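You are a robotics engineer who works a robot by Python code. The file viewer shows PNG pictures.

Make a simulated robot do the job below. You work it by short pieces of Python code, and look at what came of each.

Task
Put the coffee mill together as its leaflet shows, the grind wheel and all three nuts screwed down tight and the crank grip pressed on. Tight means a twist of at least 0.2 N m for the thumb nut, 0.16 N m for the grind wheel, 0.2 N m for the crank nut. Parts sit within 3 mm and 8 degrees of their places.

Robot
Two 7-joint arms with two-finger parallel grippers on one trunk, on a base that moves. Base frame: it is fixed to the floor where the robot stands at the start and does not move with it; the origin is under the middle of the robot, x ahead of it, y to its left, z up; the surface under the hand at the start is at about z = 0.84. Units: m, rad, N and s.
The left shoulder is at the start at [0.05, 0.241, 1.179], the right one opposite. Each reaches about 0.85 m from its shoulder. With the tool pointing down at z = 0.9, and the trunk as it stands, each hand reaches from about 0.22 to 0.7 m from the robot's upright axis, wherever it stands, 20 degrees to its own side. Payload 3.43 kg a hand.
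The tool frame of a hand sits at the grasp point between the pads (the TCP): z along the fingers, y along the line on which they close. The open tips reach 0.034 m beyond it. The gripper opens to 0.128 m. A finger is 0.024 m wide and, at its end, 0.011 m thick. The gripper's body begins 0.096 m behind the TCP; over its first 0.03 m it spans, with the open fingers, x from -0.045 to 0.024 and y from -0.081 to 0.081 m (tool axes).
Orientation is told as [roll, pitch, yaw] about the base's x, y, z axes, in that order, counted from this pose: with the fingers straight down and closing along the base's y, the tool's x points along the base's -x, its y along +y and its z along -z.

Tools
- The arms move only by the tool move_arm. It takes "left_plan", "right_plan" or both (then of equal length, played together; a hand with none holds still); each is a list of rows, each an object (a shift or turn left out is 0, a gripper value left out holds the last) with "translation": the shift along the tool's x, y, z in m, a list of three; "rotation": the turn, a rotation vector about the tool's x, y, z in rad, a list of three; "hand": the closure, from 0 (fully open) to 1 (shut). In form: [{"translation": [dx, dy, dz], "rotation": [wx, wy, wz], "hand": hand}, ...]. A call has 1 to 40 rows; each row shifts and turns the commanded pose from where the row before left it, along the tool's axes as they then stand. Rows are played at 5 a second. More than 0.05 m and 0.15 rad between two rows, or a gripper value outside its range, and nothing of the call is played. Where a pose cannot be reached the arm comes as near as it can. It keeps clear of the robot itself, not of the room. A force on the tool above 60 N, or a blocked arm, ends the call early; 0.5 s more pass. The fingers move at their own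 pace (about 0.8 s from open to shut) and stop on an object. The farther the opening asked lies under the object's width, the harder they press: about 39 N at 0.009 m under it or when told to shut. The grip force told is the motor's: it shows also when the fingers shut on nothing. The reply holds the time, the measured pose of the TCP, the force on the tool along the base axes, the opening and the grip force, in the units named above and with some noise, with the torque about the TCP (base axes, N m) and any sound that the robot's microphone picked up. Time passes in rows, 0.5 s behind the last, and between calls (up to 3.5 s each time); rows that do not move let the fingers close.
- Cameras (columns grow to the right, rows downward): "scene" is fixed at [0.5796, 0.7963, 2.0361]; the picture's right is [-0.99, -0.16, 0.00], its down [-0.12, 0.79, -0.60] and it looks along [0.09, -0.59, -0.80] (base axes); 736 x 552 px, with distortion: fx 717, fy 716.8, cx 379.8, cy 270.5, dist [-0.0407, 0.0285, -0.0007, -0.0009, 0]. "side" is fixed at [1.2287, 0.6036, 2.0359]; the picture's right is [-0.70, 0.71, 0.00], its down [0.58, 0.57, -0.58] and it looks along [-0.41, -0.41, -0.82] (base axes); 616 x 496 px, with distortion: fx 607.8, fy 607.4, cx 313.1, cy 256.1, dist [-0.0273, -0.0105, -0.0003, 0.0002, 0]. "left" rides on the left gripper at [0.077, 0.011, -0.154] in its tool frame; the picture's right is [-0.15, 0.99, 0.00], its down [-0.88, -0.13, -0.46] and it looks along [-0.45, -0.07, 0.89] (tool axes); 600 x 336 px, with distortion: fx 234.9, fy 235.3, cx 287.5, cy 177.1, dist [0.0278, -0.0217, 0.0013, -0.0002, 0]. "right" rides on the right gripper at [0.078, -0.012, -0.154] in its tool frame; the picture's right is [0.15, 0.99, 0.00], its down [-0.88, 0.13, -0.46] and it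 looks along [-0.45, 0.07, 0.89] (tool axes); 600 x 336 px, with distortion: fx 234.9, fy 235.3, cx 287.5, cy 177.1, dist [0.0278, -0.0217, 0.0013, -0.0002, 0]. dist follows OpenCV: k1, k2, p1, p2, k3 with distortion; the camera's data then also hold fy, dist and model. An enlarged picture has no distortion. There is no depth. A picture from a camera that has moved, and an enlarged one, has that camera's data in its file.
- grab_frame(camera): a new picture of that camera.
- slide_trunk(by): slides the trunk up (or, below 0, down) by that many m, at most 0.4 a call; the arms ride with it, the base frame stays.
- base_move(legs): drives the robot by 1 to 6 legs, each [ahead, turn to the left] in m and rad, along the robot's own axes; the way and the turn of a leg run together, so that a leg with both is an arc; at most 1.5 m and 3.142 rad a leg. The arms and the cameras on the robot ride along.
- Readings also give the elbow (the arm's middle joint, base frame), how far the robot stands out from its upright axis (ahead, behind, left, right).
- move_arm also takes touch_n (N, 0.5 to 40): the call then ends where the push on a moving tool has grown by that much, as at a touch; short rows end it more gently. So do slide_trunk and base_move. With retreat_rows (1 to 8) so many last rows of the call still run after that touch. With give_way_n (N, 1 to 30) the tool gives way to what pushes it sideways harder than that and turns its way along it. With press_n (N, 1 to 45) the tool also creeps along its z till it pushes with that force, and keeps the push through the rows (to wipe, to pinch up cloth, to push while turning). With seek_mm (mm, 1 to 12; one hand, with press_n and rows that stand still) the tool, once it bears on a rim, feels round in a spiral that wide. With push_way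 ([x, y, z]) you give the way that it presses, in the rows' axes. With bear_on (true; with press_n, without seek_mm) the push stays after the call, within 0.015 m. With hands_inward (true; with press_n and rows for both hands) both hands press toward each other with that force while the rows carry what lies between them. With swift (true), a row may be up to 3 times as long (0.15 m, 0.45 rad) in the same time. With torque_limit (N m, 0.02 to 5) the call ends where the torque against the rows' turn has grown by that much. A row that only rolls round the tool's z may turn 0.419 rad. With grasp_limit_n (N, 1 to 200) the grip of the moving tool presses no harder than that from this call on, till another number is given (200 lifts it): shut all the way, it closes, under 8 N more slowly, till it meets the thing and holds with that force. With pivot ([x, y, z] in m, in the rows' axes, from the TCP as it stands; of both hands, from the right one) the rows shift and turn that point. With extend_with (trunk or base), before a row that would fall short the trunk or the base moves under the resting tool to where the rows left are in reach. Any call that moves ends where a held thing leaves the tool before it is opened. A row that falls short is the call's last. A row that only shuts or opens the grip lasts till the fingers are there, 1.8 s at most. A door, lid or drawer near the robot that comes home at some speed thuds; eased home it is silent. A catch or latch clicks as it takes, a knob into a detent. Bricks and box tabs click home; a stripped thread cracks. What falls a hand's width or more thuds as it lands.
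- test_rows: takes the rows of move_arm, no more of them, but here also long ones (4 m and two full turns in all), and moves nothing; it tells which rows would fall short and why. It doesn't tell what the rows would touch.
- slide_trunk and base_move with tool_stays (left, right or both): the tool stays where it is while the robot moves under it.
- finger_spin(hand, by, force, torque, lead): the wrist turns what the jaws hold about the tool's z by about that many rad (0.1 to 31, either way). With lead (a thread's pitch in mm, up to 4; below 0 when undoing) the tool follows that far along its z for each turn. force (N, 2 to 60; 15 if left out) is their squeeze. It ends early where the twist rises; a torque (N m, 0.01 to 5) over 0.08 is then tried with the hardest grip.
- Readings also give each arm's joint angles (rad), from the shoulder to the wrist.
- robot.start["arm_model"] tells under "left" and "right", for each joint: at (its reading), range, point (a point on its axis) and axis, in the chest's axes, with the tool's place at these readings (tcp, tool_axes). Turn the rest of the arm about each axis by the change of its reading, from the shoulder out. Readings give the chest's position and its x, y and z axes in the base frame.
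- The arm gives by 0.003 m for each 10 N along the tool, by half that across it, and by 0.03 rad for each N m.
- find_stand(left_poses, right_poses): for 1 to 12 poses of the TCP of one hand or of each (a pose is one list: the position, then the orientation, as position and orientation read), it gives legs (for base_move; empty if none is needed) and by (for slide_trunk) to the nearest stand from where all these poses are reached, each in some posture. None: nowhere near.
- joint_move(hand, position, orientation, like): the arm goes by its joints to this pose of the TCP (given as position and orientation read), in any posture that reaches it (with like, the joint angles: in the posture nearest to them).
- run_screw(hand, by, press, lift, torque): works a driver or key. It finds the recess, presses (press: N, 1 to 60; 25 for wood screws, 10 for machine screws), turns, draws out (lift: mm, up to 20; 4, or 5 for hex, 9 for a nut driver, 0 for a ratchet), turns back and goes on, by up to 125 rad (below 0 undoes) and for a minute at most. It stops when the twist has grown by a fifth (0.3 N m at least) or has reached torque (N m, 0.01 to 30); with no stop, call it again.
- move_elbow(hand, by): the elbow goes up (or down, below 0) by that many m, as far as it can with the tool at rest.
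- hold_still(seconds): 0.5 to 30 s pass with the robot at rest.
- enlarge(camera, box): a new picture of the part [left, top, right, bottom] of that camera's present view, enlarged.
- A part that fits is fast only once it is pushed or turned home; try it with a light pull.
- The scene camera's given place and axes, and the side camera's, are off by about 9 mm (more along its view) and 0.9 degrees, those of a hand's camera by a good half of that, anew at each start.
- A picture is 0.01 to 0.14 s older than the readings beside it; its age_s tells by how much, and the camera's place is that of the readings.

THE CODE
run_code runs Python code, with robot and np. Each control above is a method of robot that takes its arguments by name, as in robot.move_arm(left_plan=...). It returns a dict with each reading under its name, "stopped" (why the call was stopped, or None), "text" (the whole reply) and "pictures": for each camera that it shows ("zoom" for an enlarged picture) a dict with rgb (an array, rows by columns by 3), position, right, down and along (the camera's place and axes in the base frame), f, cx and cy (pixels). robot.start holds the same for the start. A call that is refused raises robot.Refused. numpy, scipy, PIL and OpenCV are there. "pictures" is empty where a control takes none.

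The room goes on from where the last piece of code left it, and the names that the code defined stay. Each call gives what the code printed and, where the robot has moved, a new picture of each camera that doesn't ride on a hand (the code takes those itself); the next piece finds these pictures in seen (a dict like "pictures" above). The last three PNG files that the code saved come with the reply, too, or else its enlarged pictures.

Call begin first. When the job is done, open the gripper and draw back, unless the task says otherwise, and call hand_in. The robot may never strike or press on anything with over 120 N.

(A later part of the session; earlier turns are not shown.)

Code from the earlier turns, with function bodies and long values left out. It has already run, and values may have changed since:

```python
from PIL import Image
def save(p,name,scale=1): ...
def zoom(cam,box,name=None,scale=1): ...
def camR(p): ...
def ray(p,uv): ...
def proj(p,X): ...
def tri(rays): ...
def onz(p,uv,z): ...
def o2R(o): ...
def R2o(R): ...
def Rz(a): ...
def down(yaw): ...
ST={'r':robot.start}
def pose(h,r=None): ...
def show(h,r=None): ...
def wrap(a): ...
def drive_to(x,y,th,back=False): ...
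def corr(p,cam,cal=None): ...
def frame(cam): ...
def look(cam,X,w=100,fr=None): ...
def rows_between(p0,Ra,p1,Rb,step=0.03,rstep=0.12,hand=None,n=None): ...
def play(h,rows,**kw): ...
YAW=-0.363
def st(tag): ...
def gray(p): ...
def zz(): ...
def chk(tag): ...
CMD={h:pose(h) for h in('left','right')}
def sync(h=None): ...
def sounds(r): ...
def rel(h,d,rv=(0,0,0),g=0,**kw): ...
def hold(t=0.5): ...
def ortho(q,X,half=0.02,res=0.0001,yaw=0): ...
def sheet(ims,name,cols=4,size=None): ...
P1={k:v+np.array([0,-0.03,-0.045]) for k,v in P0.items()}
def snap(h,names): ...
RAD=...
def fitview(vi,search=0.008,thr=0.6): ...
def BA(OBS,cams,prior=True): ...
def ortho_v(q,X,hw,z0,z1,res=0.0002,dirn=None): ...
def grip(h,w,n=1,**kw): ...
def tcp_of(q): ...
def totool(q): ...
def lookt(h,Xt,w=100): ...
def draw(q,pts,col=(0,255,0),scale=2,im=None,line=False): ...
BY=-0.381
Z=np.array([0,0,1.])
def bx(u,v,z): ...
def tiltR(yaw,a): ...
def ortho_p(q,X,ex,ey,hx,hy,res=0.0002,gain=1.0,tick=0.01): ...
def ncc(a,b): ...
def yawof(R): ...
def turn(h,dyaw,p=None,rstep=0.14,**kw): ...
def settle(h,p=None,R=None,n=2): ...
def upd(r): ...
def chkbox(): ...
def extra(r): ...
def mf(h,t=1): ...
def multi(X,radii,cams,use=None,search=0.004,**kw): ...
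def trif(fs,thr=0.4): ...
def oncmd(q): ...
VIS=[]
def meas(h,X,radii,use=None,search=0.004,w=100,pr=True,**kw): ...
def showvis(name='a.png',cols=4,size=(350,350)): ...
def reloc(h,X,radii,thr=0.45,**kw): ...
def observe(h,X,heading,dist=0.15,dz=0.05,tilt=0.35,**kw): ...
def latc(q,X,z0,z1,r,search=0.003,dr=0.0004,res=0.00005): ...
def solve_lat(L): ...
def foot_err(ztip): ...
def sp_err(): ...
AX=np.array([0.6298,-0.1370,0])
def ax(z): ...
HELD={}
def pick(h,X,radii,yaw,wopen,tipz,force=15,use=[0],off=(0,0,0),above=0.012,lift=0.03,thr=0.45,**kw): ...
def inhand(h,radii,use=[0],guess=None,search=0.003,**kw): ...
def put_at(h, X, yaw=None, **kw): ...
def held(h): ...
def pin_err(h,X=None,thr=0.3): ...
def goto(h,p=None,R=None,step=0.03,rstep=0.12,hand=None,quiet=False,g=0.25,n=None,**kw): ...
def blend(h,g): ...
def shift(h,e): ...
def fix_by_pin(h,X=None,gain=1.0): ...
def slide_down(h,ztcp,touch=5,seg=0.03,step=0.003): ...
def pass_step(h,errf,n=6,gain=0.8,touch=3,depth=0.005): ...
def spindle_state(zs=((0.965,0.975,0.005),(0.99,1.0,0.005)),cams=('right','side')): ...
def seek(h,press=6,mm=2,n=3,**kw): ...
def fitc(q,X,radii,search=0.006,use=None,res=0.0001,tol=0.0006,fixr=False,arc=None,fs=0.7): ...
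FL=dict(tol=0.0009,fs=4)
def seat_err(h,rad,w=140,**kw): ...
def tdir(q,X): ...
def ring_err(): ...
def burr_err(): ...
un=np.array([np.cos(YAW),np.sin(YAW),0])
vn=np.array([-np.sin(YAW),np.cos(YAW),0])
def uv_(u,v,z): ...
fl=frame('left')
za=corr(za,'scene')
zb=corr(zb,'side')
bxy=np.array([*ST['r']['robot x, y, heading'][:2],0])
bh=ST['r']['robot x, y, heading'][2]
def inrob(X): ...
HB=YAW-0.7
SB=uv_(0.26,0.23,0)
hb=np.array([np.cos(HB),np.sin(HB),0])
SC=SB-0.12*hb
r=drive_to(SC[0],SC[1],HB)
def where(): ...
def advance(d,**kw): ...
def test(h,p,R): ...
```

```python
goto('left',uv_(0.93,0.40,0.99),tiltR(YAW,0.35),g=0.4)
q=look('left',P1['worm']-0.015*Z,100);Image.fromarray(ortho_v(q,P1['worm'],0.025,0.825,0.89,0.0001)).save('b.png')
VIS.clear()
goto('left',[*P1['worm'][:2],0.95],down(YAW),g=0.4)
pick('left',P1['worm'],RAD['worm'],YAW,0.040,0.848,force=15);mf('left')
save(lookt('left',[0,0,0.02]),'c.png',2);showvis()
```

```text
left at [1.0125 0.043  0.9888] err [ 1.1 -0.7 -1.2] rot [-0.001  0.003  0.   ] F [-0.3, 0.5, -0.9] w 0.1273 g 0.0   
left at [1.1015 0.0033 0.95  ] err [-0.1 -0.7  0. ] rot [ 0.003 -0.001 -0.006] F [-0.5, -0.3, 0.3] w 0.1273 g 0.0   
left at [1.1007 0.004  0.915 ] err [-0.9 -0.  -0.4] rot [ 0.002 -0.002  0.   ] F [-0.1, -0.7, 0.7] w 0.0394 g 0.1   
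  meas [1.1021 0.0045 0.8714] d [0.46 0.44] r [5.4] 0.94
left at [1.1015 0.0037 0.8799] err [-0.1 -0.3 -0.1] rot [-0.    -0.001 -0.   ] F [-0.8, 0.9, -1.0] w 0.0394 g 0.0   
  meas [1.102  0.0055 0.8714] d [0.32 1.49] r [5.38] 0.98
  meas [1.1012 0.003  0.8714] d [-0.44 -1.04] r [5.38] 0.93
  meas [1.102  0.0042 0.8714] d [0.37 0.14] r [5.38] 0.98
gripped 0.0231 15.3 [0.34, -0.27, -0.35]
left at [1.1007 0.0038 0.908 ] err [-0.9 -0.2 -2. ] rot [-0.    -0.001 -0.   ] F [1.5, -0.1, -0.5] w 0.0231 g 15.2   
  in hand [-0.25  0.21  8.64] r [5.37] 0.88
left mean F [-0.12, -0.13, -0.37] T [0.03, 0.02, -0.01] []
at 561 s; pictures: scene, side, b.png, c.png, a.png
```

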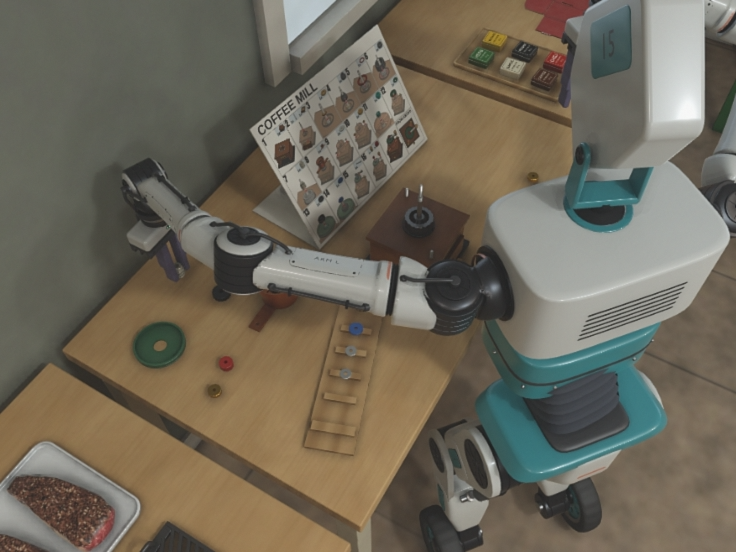

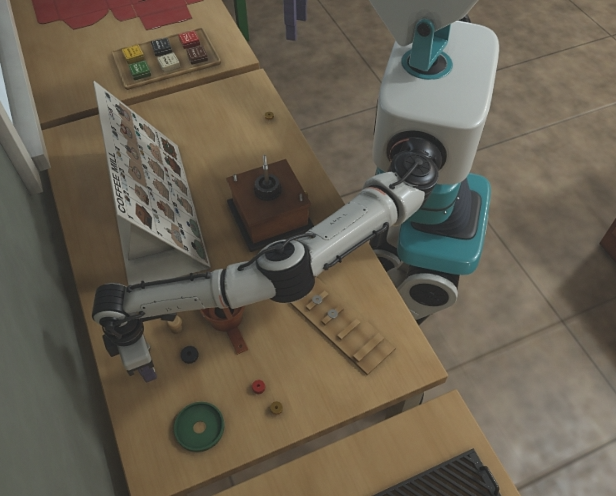

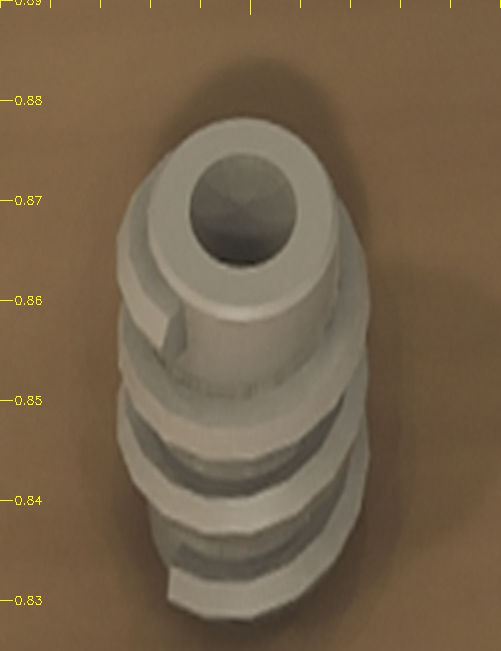

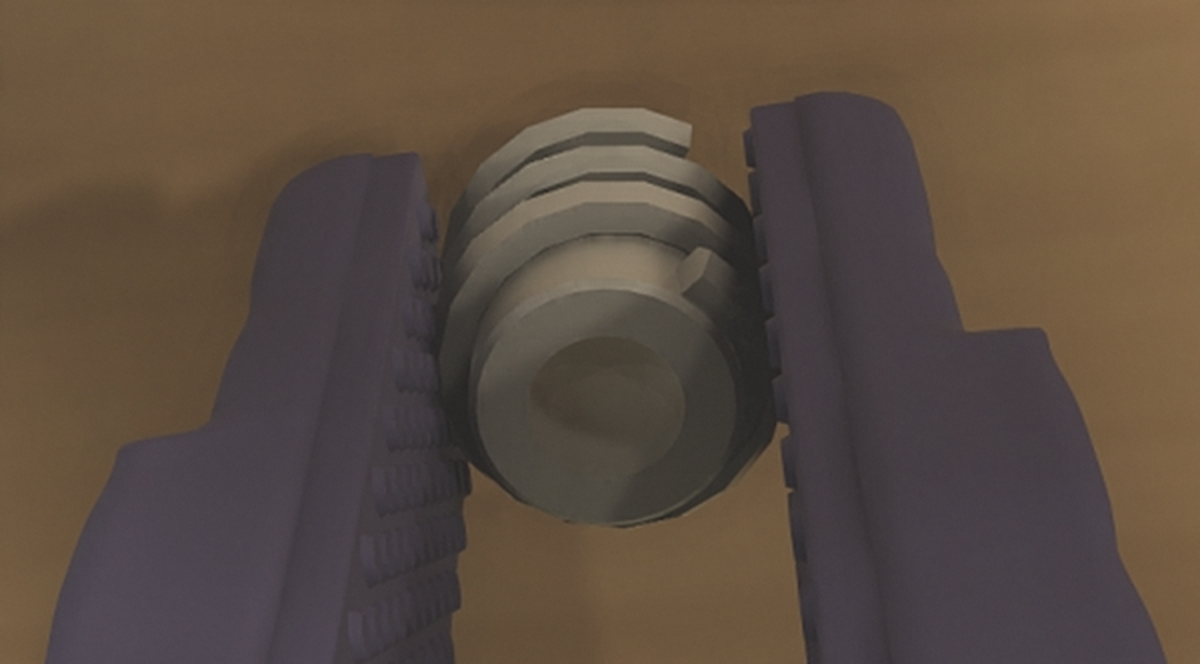

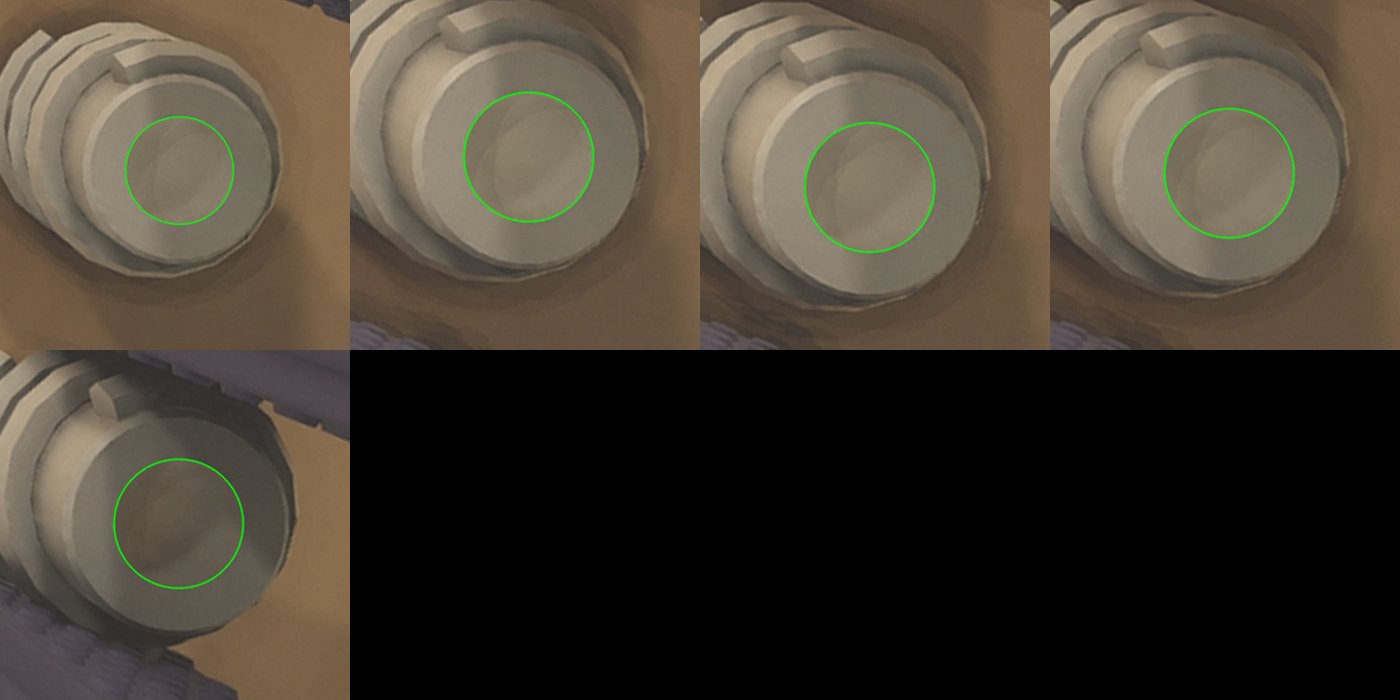

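```python
goto('left',uv_(0.98,0.40,1.0),quiet=True,g=0)
goto('left',uv_(0.80,0.34,1.08),down(YAW-0.3),quiet=True,g=0)
goto('left',uv_(0.72,0.22,1.125),down(HB),quiet=True,g=0)
test('left',ax(1.125),down(HB))
put_at('left',ax(1.115),HB,g=0.4);test('left',ax(1.0),down(HB))
put_at('left',ax(1.098),g=0.4,step=0.005)
VIS.clear();inhand('left',RAD['worm'])
BURR=np.array([0.6296,-0.1371,0.9688])
f=meas('left',BURR,RAD['ringburr'],use=[0,1],**FL)
observe('right',ax(1.03),BY+0.75,0.17,0.05,0.5,g=0.5)
q=look('right',ax(1.05),120);Image.fromarray(ortho_v(q,AX,0.03,1.0,1.10,0.0001)).save('b.png');save(lookt('left',[0,0,0.04]),'c.png',2);showvis()
```

```text
every row is in reach
left at [ 0.6299 -0.1374  1.1265] err [ 0.4 -0.5  2.9] rot [-0.001  0.002  0.004] F [-0.2, 0.4, 0.3] w 0.0231 g 14.9   
every row is in reach
left at [ 0.629  -0.1368  1.1058] err [-0.5  0.1 -0.8] rot [ 0.    -0.001  0.002] F [-1.2, 0.4, -0.3] w 0.0231 g 15.3   
  in hand [-0.27  0.16  8.64] r [5.35] 1.0
  meas [ 0.6301 -0.1381  0.9688] d [ 0.48 -1.  ] r [19.98 28.34] 0.76
right at [ 0.4695 -0.1987  1.0791] err [-1.7 -0.4 -0.9] rot [ 0.004  0.006 -0.02 ] F [0.2, -0.1, 0.3] w 0.128 g 0.1
at 574 s; pictures: scene, side, b.png, c.png, a.png
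```

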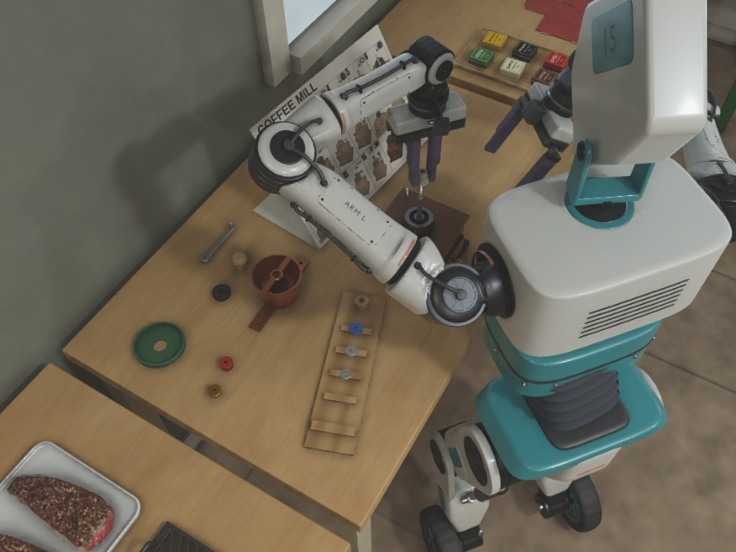

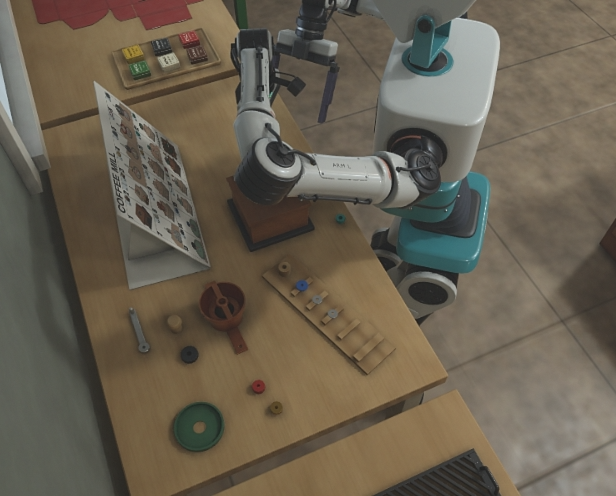

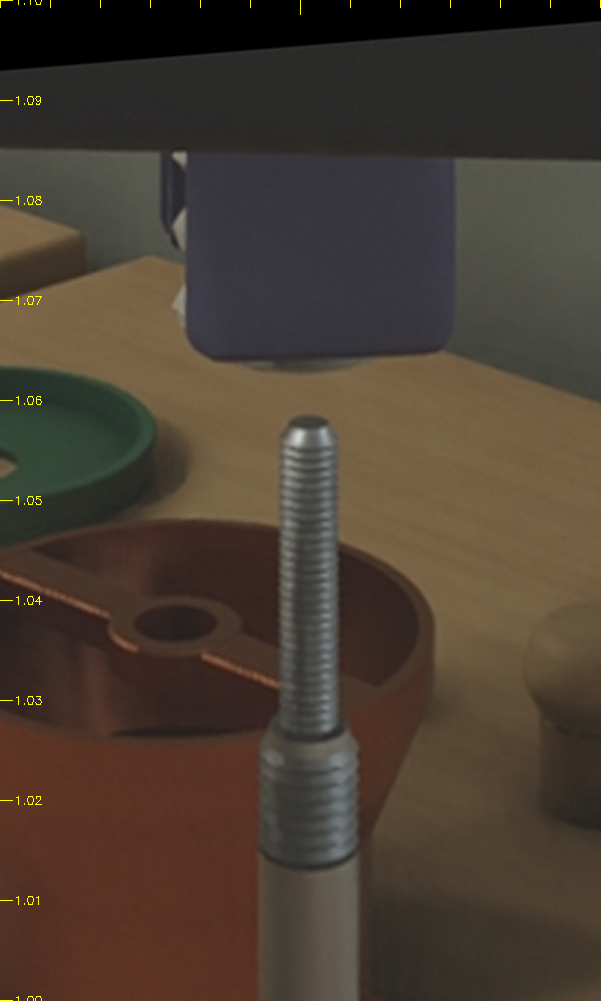

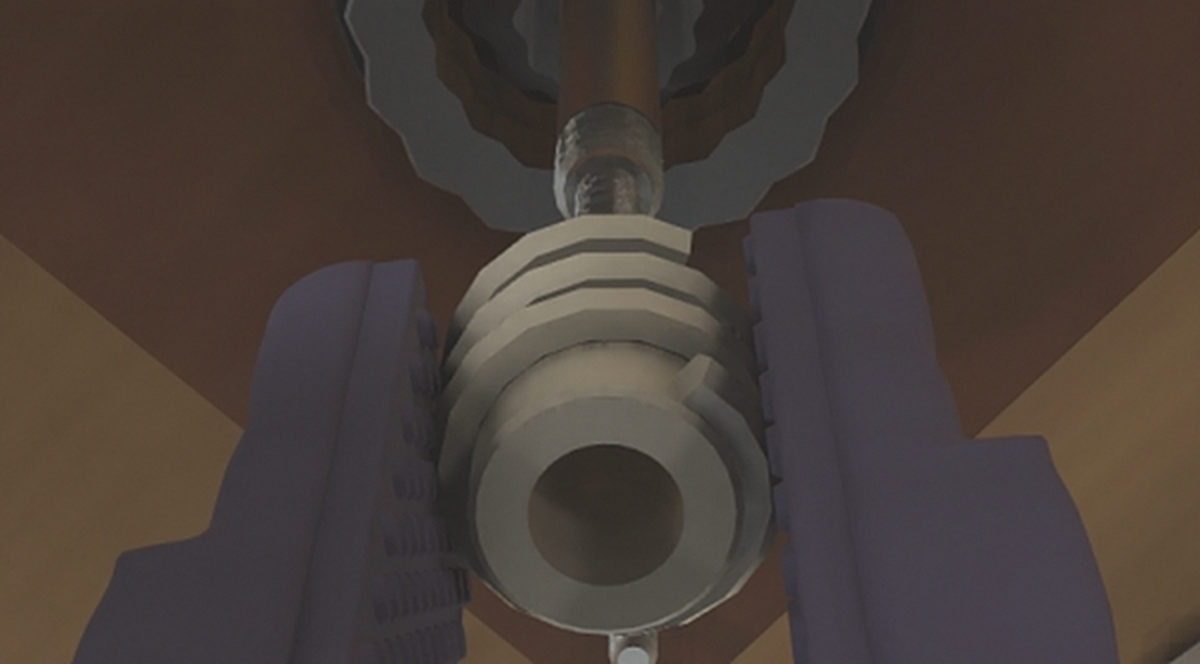

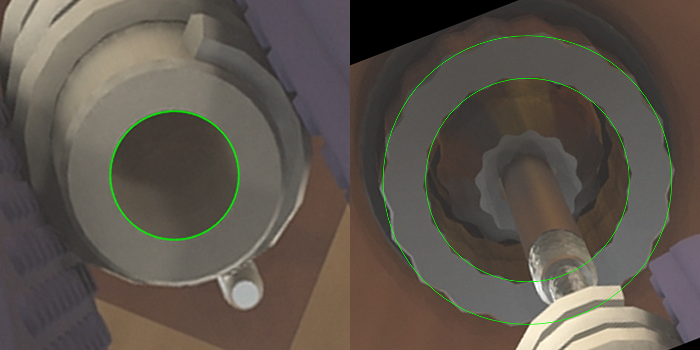

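```python
shift('left',0.6*(BURR-f['X']))
r=put_at('left',ax(1.0615),g=0,step=0.002,touch_n=3);hold();VIS.clear()
if not r['stopped']:
    fix_by_pin('left',gain=0.8)
    r=put_at('left',ax(1.0595),g=0,step=0.001,touch_n=3);hold();pin_err('left')
    r=rel('left',[0,0,-0.02],step=0.001,touch_n=3);hold();print('bottom at',held('left')[2]-0.030);pin_err('left')
    r=seek('left',5,1.5);mf('left');print('bottom at',held('left')[2]-0.030)
q=look('right',ax(0.99),120);Image.fromarray(ortho_v(q,AX,0.035,0.94,1.04,0.0001)).save('b.png');save(lookt('left',[0,0,0.02]),'c.png',2);VIS.clear()
```

```text
left at [ 0.6274 -0.136   1.0696] err [-2.1  0.8 -0.5] rot [ 0.    -0.     0.001] F [0.6, -0.3, 0.1] w 0.0231 g 15.1   
  pin [ 1.51 -0.7 ] part-pin [-1.51  0.7 ] 1.0
left at [ 0.6314 -0.1358  1.0665] err [ 1.9  1.  -1.6] rot [-0.001  0.001  0.001] F [0.2, -0.4, 0.3] w 0.0231 g 14.5   
  pin [-0.25 -1.28] part-pin [0.25 1.28] 0.7
left at [ 0.6298 -0.1366  1.054 ] err [0.3 0.2 5.9] rot [ 0.    -0.     0.001] F [0.2, -0.5, 1.9] w 0.0231 g 15.2 STOP stopped in row 15 (left hand): the force on the tool changed by as much as  
bottom at 1.0153645478756046
  pin [-0.79  0.95] part-pin [ 0.79 -0.95] 0.82
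seek [ -0.1   0.6 -46.2] stopped in row 3 (left hand): it sank and bears again, or is held from two sides; the commanded pose is now the measured one ['the left tool went since the first touch: [-0.0002, 0.0012, -0.0479]'] F [-0.4, 0.1, 0.0]
left mean F [0.11, -0.04, 0.18] T [-0.01, 0.01, -0.01] []
bottom at 0.9691645478756046
at 600 s; pictures: scene, side, b.png, c.png
```

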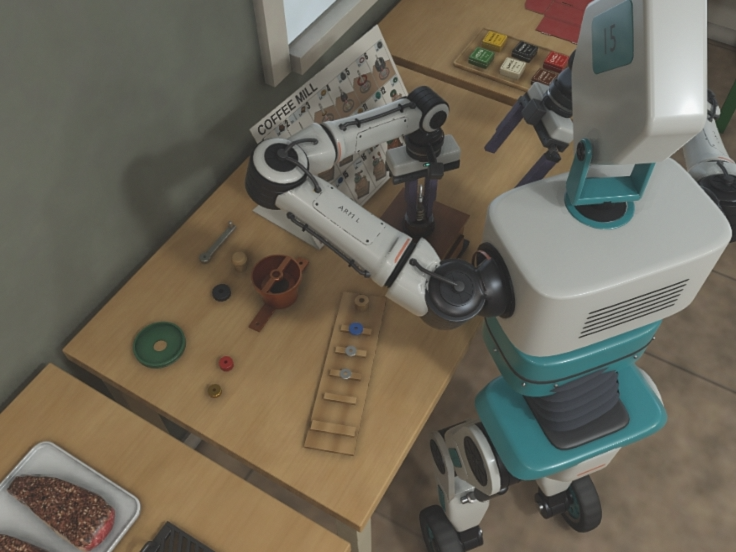

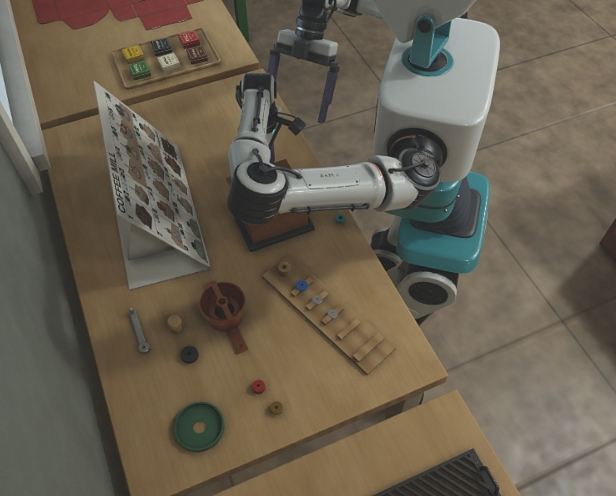

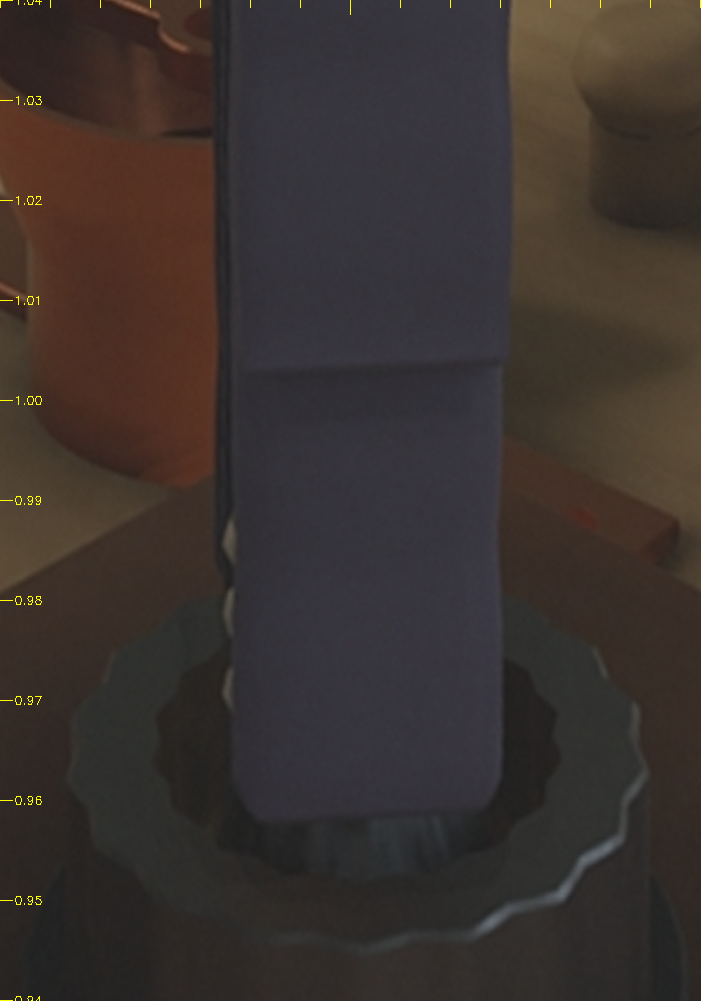

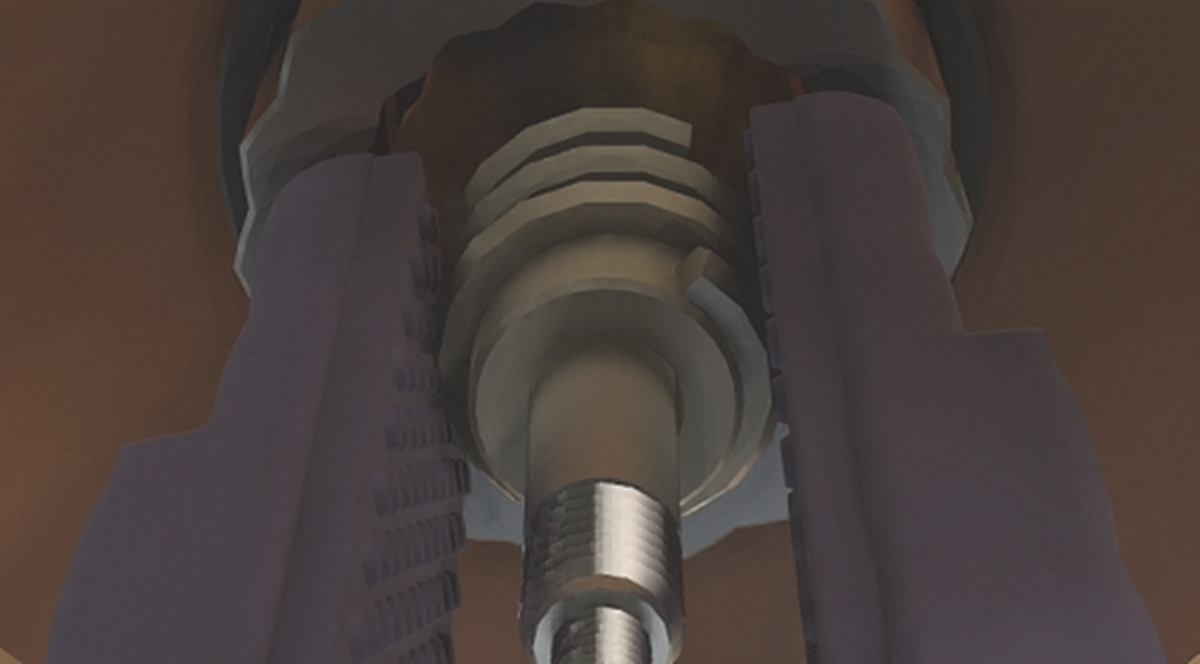

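```python
grip('left',0.04);hold(0.5)
goto('left',[*CMD['left'][0][:2],1.13],step=0.015,g=0.4)
q=look('right',ax(0.99),120);Image.fromarray(ortho_v(q,AX,0.035,0.94,1.04,0.0001)).save('b.png')
goto('left',uv_(0.74,0.24,1.12),down(YAW-0.3),quiet=True,g=0)
goto('left',uv_(0.93,0.50,1.02),down(YAW),quiet=True,g=0.3)
goto('left',uv_(0.93,0.60,0.98),down(YAW),quiet=True,g=0.3)
VIS.clear()
for k in('studNear','studFar'):
    fs=multi(P1[k],[0.002],['scene','side'],search=0.002,tol=0.0004);VIS+=[f['vis'] for f in fs]
    try: print(k);trif(fs,0.3)
    except Exception as e: print(e)
H1=np.array([0.9219,0.0817,0.8455]);H2=2*np.array([*P1['hopper'][:2],0.8455])-H1
for X in(H1,H2):
    fs=multi(X,[0.0035],['scene','side'],search=0.003);VIS+=[f['vis'] for f in fs]
showvis()
```

```text
left at [ 0.6313 -0.1372  1.1306] err [ 1.9 -1.   0.6] rot [ 0.     0.004 -0.022] F [0.2, -0.5, 0.3] w 0.04 g 0.1   
left at [1.0494 0.1312 1.0204] err [ 2.5 -6.   0.4] rot [-0.001 -0.001 -0.013] F [1.1, 0.6, 0.2] w 0.04 g 0.0   
left at [1.088  0.2258 0.9782] err [ 5.6 -4.9 -1.8] rot [-0.001  0.001 -0.012] F [-0.3, -0.2, -0.1] w 0.04 g 0.1   
  scene [ 0.5958 -0.0596  0.9625] [2.04] 0.97
  side [ 0.5957 -0.0593  0.9625] [2.01] 0.66
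studNear
  tri [ 0.5959 -0.0591  0.9629] [0.11 0.11]
  scene [ 0.6634 -0.2164  0.9615] [2.04] 1.0
  side [ 0.6625 -0.2159  0.9615] [2.01] 0.74
studFar
  tri [ 0.6633 -0.2147  0.9632] [0.08 0.08]
  scene [0.9223 0.0812 0.8455] [3.84] 0.97
  side [0.9201 0.0835 0.8455] [3.4] 0.28
  scene [ 0.8682 -0.0801  0.8455] [3.9] 0.8
  side [ 0.8706 -0.0788  0.8455] [3.54] 0.41
at 610 s; pictures: scene, side, b.png, a.png
```

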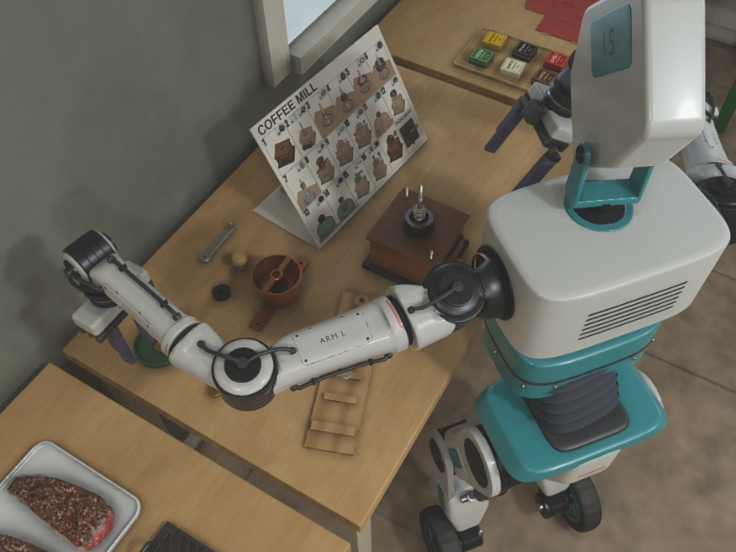

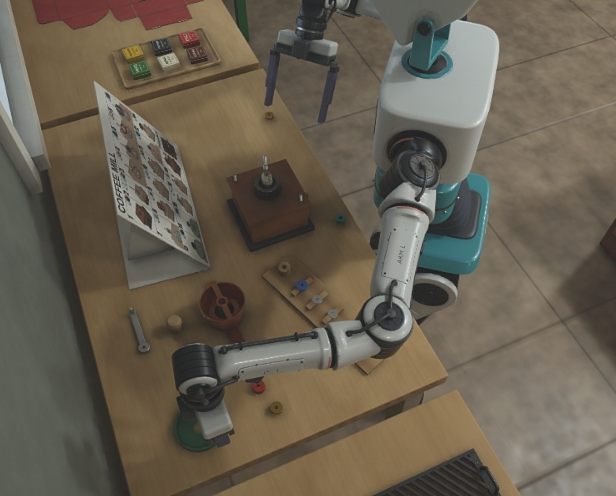

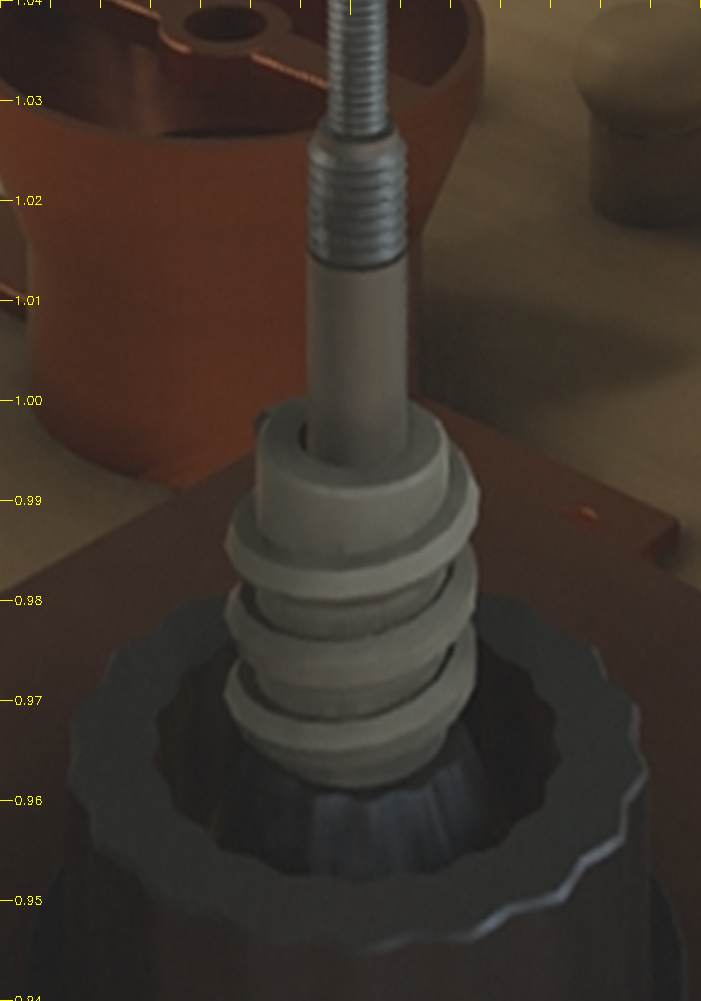

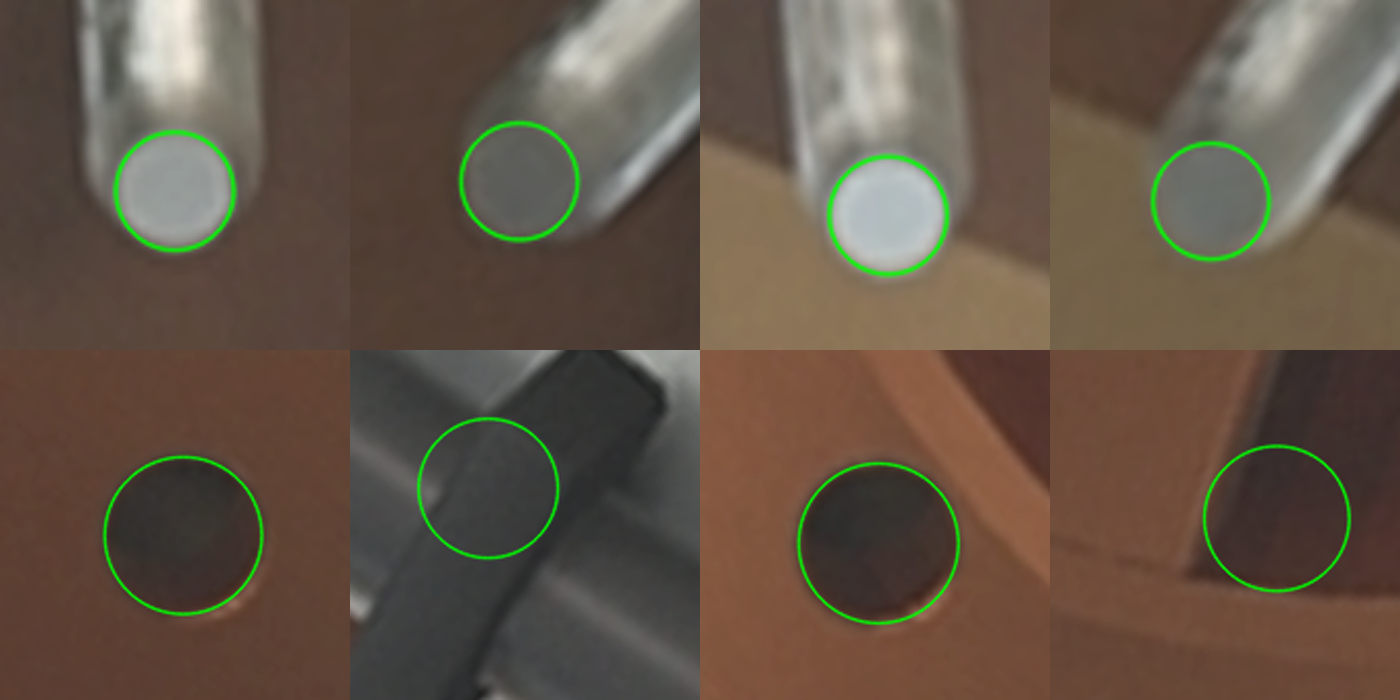

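```python
sync('left')
SN=np.array([0.5959,-0.0591,0.963]);SF=np.array([0.6633,-0.2147,0.963])
HY=1.2472-np.pi/2;SY=1.9795-np.pi/2
HP=np.array([0.8952,0.0009,0.9097])
goto('left',uv_(0.90,0.42,1.02),down(HY),quiet=True,g=0.4)
goto('left',[*HP[:2],0.99],down(HY),g=0.4,hand=0)
VIS.clear()
f=meas('left',HP,RAD['hopper'],use=[0],w=100);f2=meas('left',HP,[0.043,0.046],use=[0,1],w=200,tol=0.002,search=0.002)
for X in([0.9223,0.0812,0.8455],[0.8682,-0.0801,0.8455]): meas('left',np.array(X),[0.00385])
showvis()
q=look('right',HP-0.03*Z,100);Image.fromarray(ortho_v(q,HP,0.06,0.82,0.94,0.00015)).save('b.png')
p0,Ra=CMD['left']
for dy in(SY-HY,SY-HY-np.pi):
    pts=[(HP*[1,1,0]+1.15*Z,down(HY)),(uv_(0.72,0.24,1.17),down(HY+dy/2)),(ax(1.16),down(HY+dy)),(ax(1.02),down(HY+dy))]
    rows=[];a,Ra=CMD['left']
    for p,R in pts: rows+=rows_between(a,Ra,p,R,0.05,0.15);a,Ra=p,R
    print(dy,len(rows),robot.test_rows(left_plan=rows)['text'][-500:])
```

```text
left at [0.8964 0.0019 0.9891] err [ 1.2  1.  -0.9] rot [0.001 0.004 0.003] F [0.0, -0.7, 0.0] w 0.1281 g 0.1   
  meas [0.8944 0.0015 0.9097] d [-0.8   0.61] r [8.14] 0.94
  meas [0.8943 0.0015 0.9097] d [-0.91  0.63] r [42.49 46.9 ] 0.49
  meas [0.9221 0.0819 0.8455] d [-0.24  0.68] r [3.88] 0.91
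  meas [ 0.8676 -0.0794  0.8455] d [-0.61  0.65] r [3.86] 0.96
0.7323 14 every row is in reach
-2.409292653589793 25 every row is in reach
at 614 s; pictures: scene, side, a.png, b.png
```

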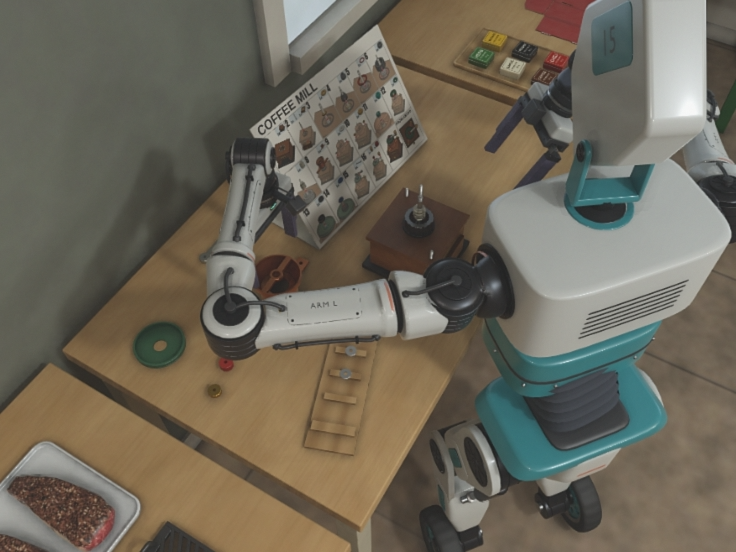

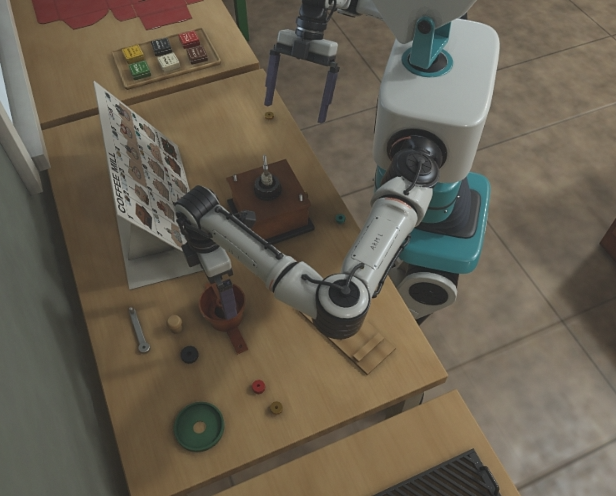

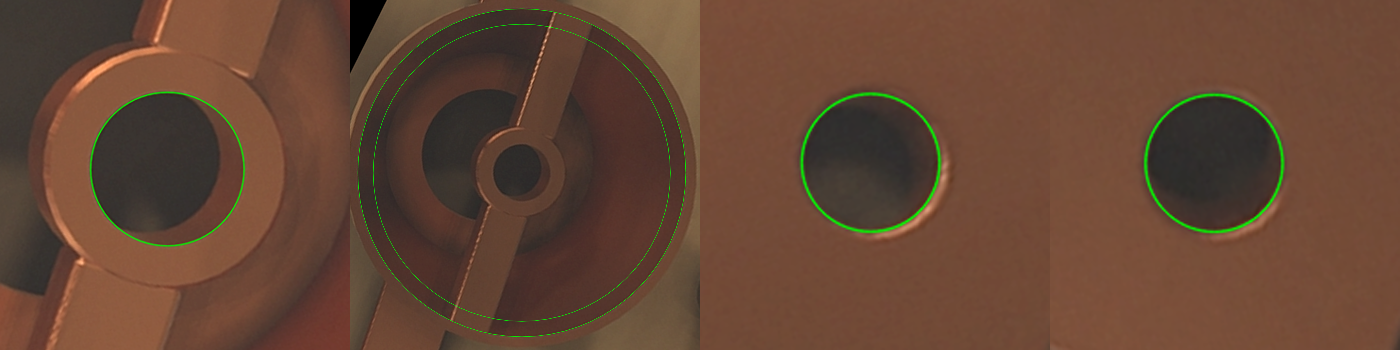

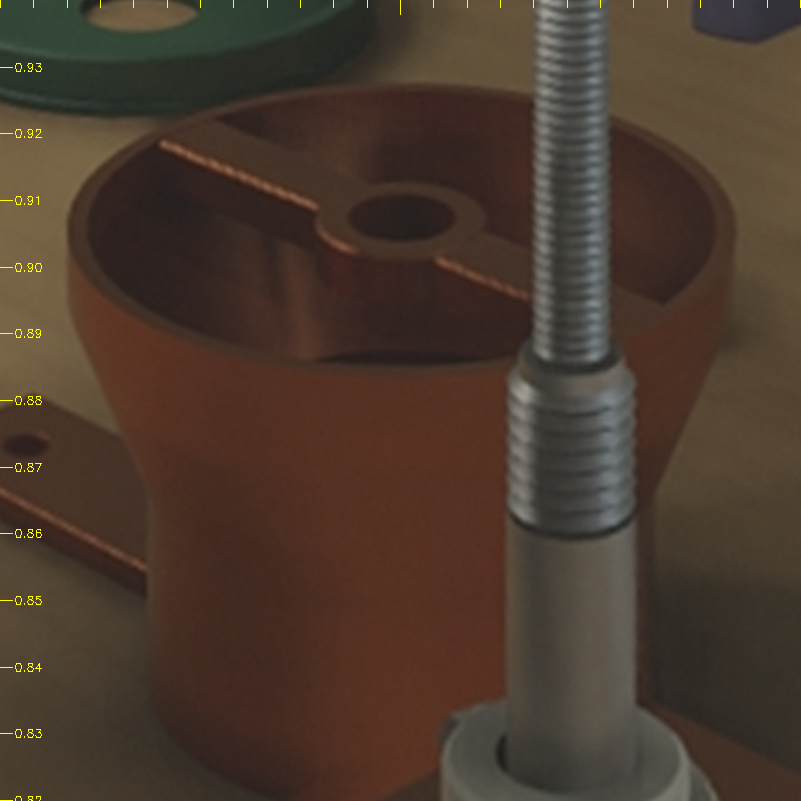

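```python
VIS.clear()
pick('left',HP,RAD['hopper'],HY,0.116,0.892,force=30,lift=0.02);mf('left')
def holes_in_hand():
    p,R=CMD['left'];out=[]
    for s in(1,-1):
        g=HELD['left']+[0,s*0.085,0.0642];f=meas('left',p+R@g,[0.00385],pr=False,search=0.004);out.append(R.T@(f['X']-p));print('  hole',np.round(out[-1]*1000,2),np.round(f['r']*1000,2),round(f['good'],2))
    return np.array(out)
HH=holes_in_hand();showvis();save(frame('left'),'c.png',2)
```

```text
left at [0.8956 0.0014 0.9546] err [0.4 0.5 0.9] rot [0.001 0.004 0.003] F [-0.5, -0.1, 0.4] w 0.1162 g 0.0   
  meas [0.8946 0.0018 0.9097] d [-0.55  0.87] r [8.13] 0.96
left at [0.8929 0.0011 0.9252] err [-2.3  0.2  1.2] rot [ 0.001 -0.005  0.002] F [0.1, -0.5, -0.3] w 0.1162 g 0.1   
  meas [0.8975 0.0024 0.9097] d [2.27 1.47] r [8.08] 0.96
  meas [0.8947 0.0009 0.9097] d [-0.51 -0.04] r [8.09] 0.97
gripped 0.0998 28.0 [-0.4, -0.38, 0.34]
left at [0.8956 0.002  0.944 ] err [ 0.4  1.1 -0. ] rot [ 0.002 -0.005  0.002] F [0.1, 0.4, -2.7] w 0.0998 g 27.6   
  in hand [ 0.53  0.26 14.3 ] r [8.09] 0.96
left mean F [0.01, -0.03, -2.61] T [-0.01, 0.03, 0.01] []
  hole [-0.01 84.54 78.5 ] [3.87] 0.94
  hole [  0.42 -85.29  78.5 ] [4.01] 0.74
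at 626 s; pictures: scene, side, a.png, c.png
```

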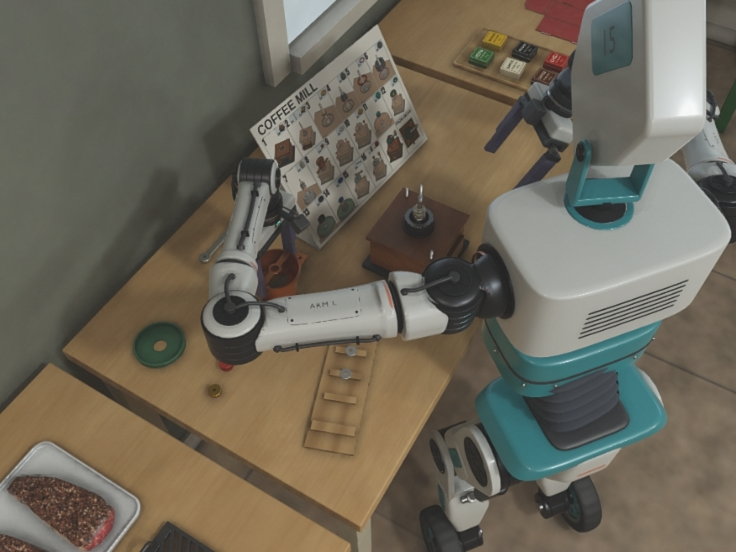

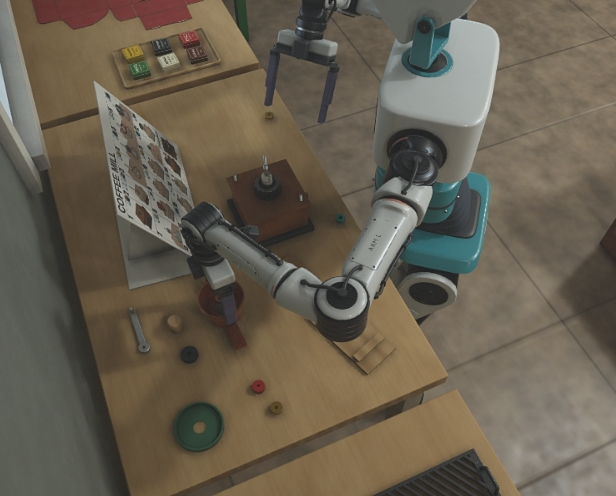

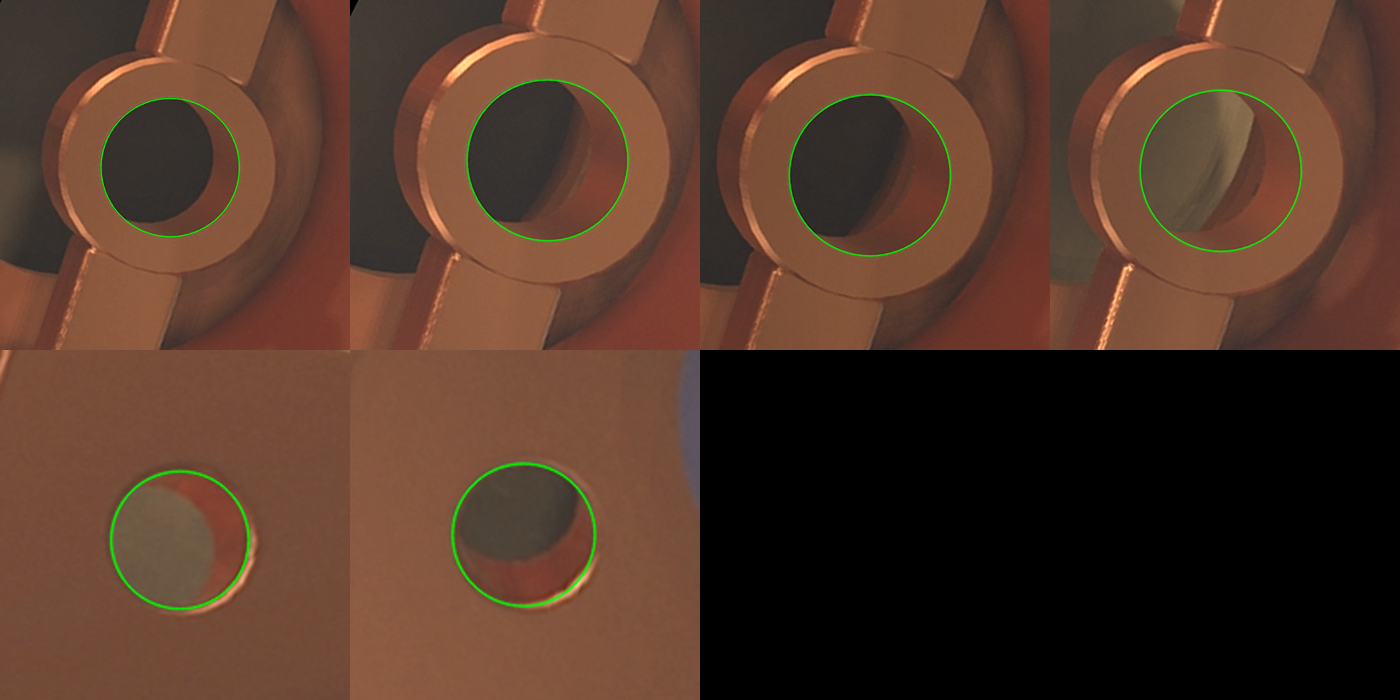

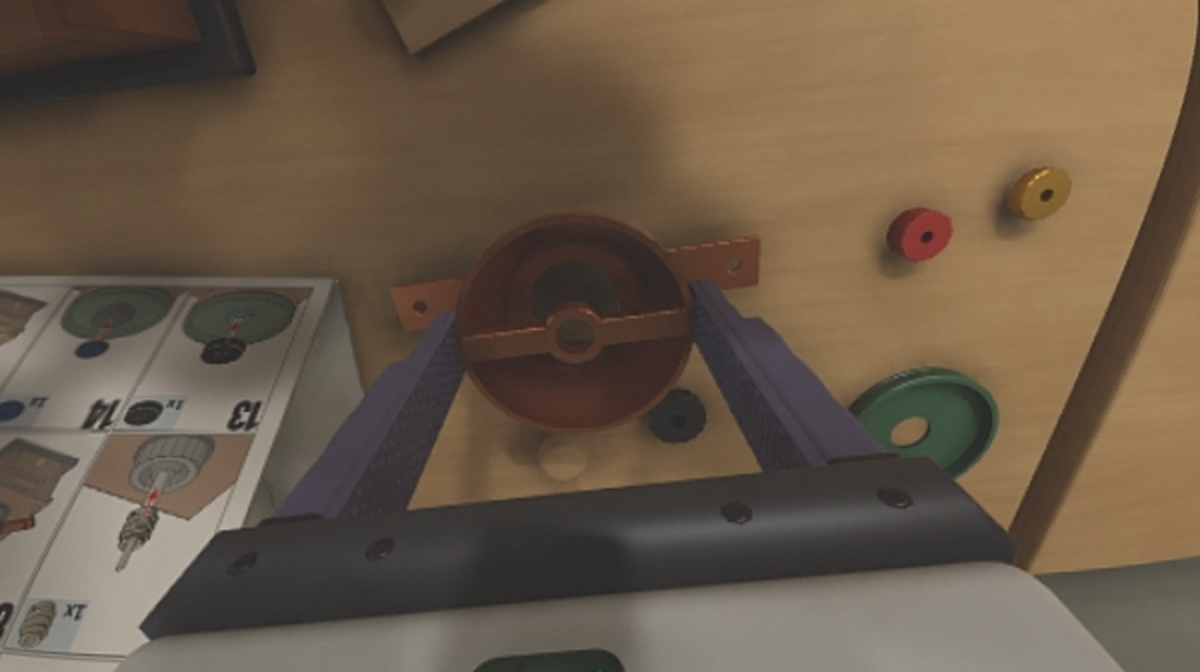

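```python
observe('right',ax(0.99),BY+0.65,0.21,0.07,0.5,g=0.5,quiet=True)
goto('left',[*HP[:2],1.16],quiet=True,g=0.3,step=0.02)
goto('left',uv_(0.72,0.24,1.17),down((HY+SY)/2),quiet=True,g=0,step=0.02,rstep=0.07)
goto('left',ax(1.165),down(SY),g=0.4,step=0.02,rstep=0.07)
VIS.clear();inhand('left',RAD['hopper']);HH=holes_in_hand()
def stud_err(search=0.003):
    p,R=CMD['left'];hs=[p+R@h for h in HH];ss=[]
    for S_ in(SN,SF):
        f=meas('left',S_,[0.002],search=search,tol=0.0003,fixr=True);ss.append(f)
    a=[h-s['X'] for h,s in zip(hs,ss)];d=hs[0]-hs[1];ds=ss[0]['X']-ss[1]['X']
    e=(a[0]+a[1])/2*[1,1,0];dy=np.arctan2(d[1],d[0])-np.arctan2(ds[1],ds[0]);print('hole-stud',np.round(a[0]*1000,2),np.round(a[1]*1000,2),'dyaw',round(dy,4));return e,dy,min(s['good'] for s in ss)
e,dy,g_=stud_err()
showvis();save(frame('left'),'c.png',2)
```

```text
left at [ 0.6311 -0.1369  1.1627] err [ 1.3  0.1 -2.3] rot [-0.002  0.     0.   ] F [0.4, -0.1, -3.1] w 0.0998 g 27.3   
  in hand [ 0.5   0.25 14.3 ] r [8.12] 0.97
  hole [ 0.06 84.55 78.5 ] [3.81] 0.72
  hole [  0.25 -85.15  78.5 ] [3.9] 0.72
  meas [ 0.5975 -0.0587  0.963 ] d [1.58 0.35] r [2.] 0.84
  meas [ 0.6651 -0.215   0.963 ] d [ 1.84 -0.3 ] r [1.98] 0.49
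hole-stud [ -0.83  -0.73 122.51] [ -1.21  -0.26 122.65] dyaw -0.001
at 635 s; pictures: scene, side, a.png, c.png
```

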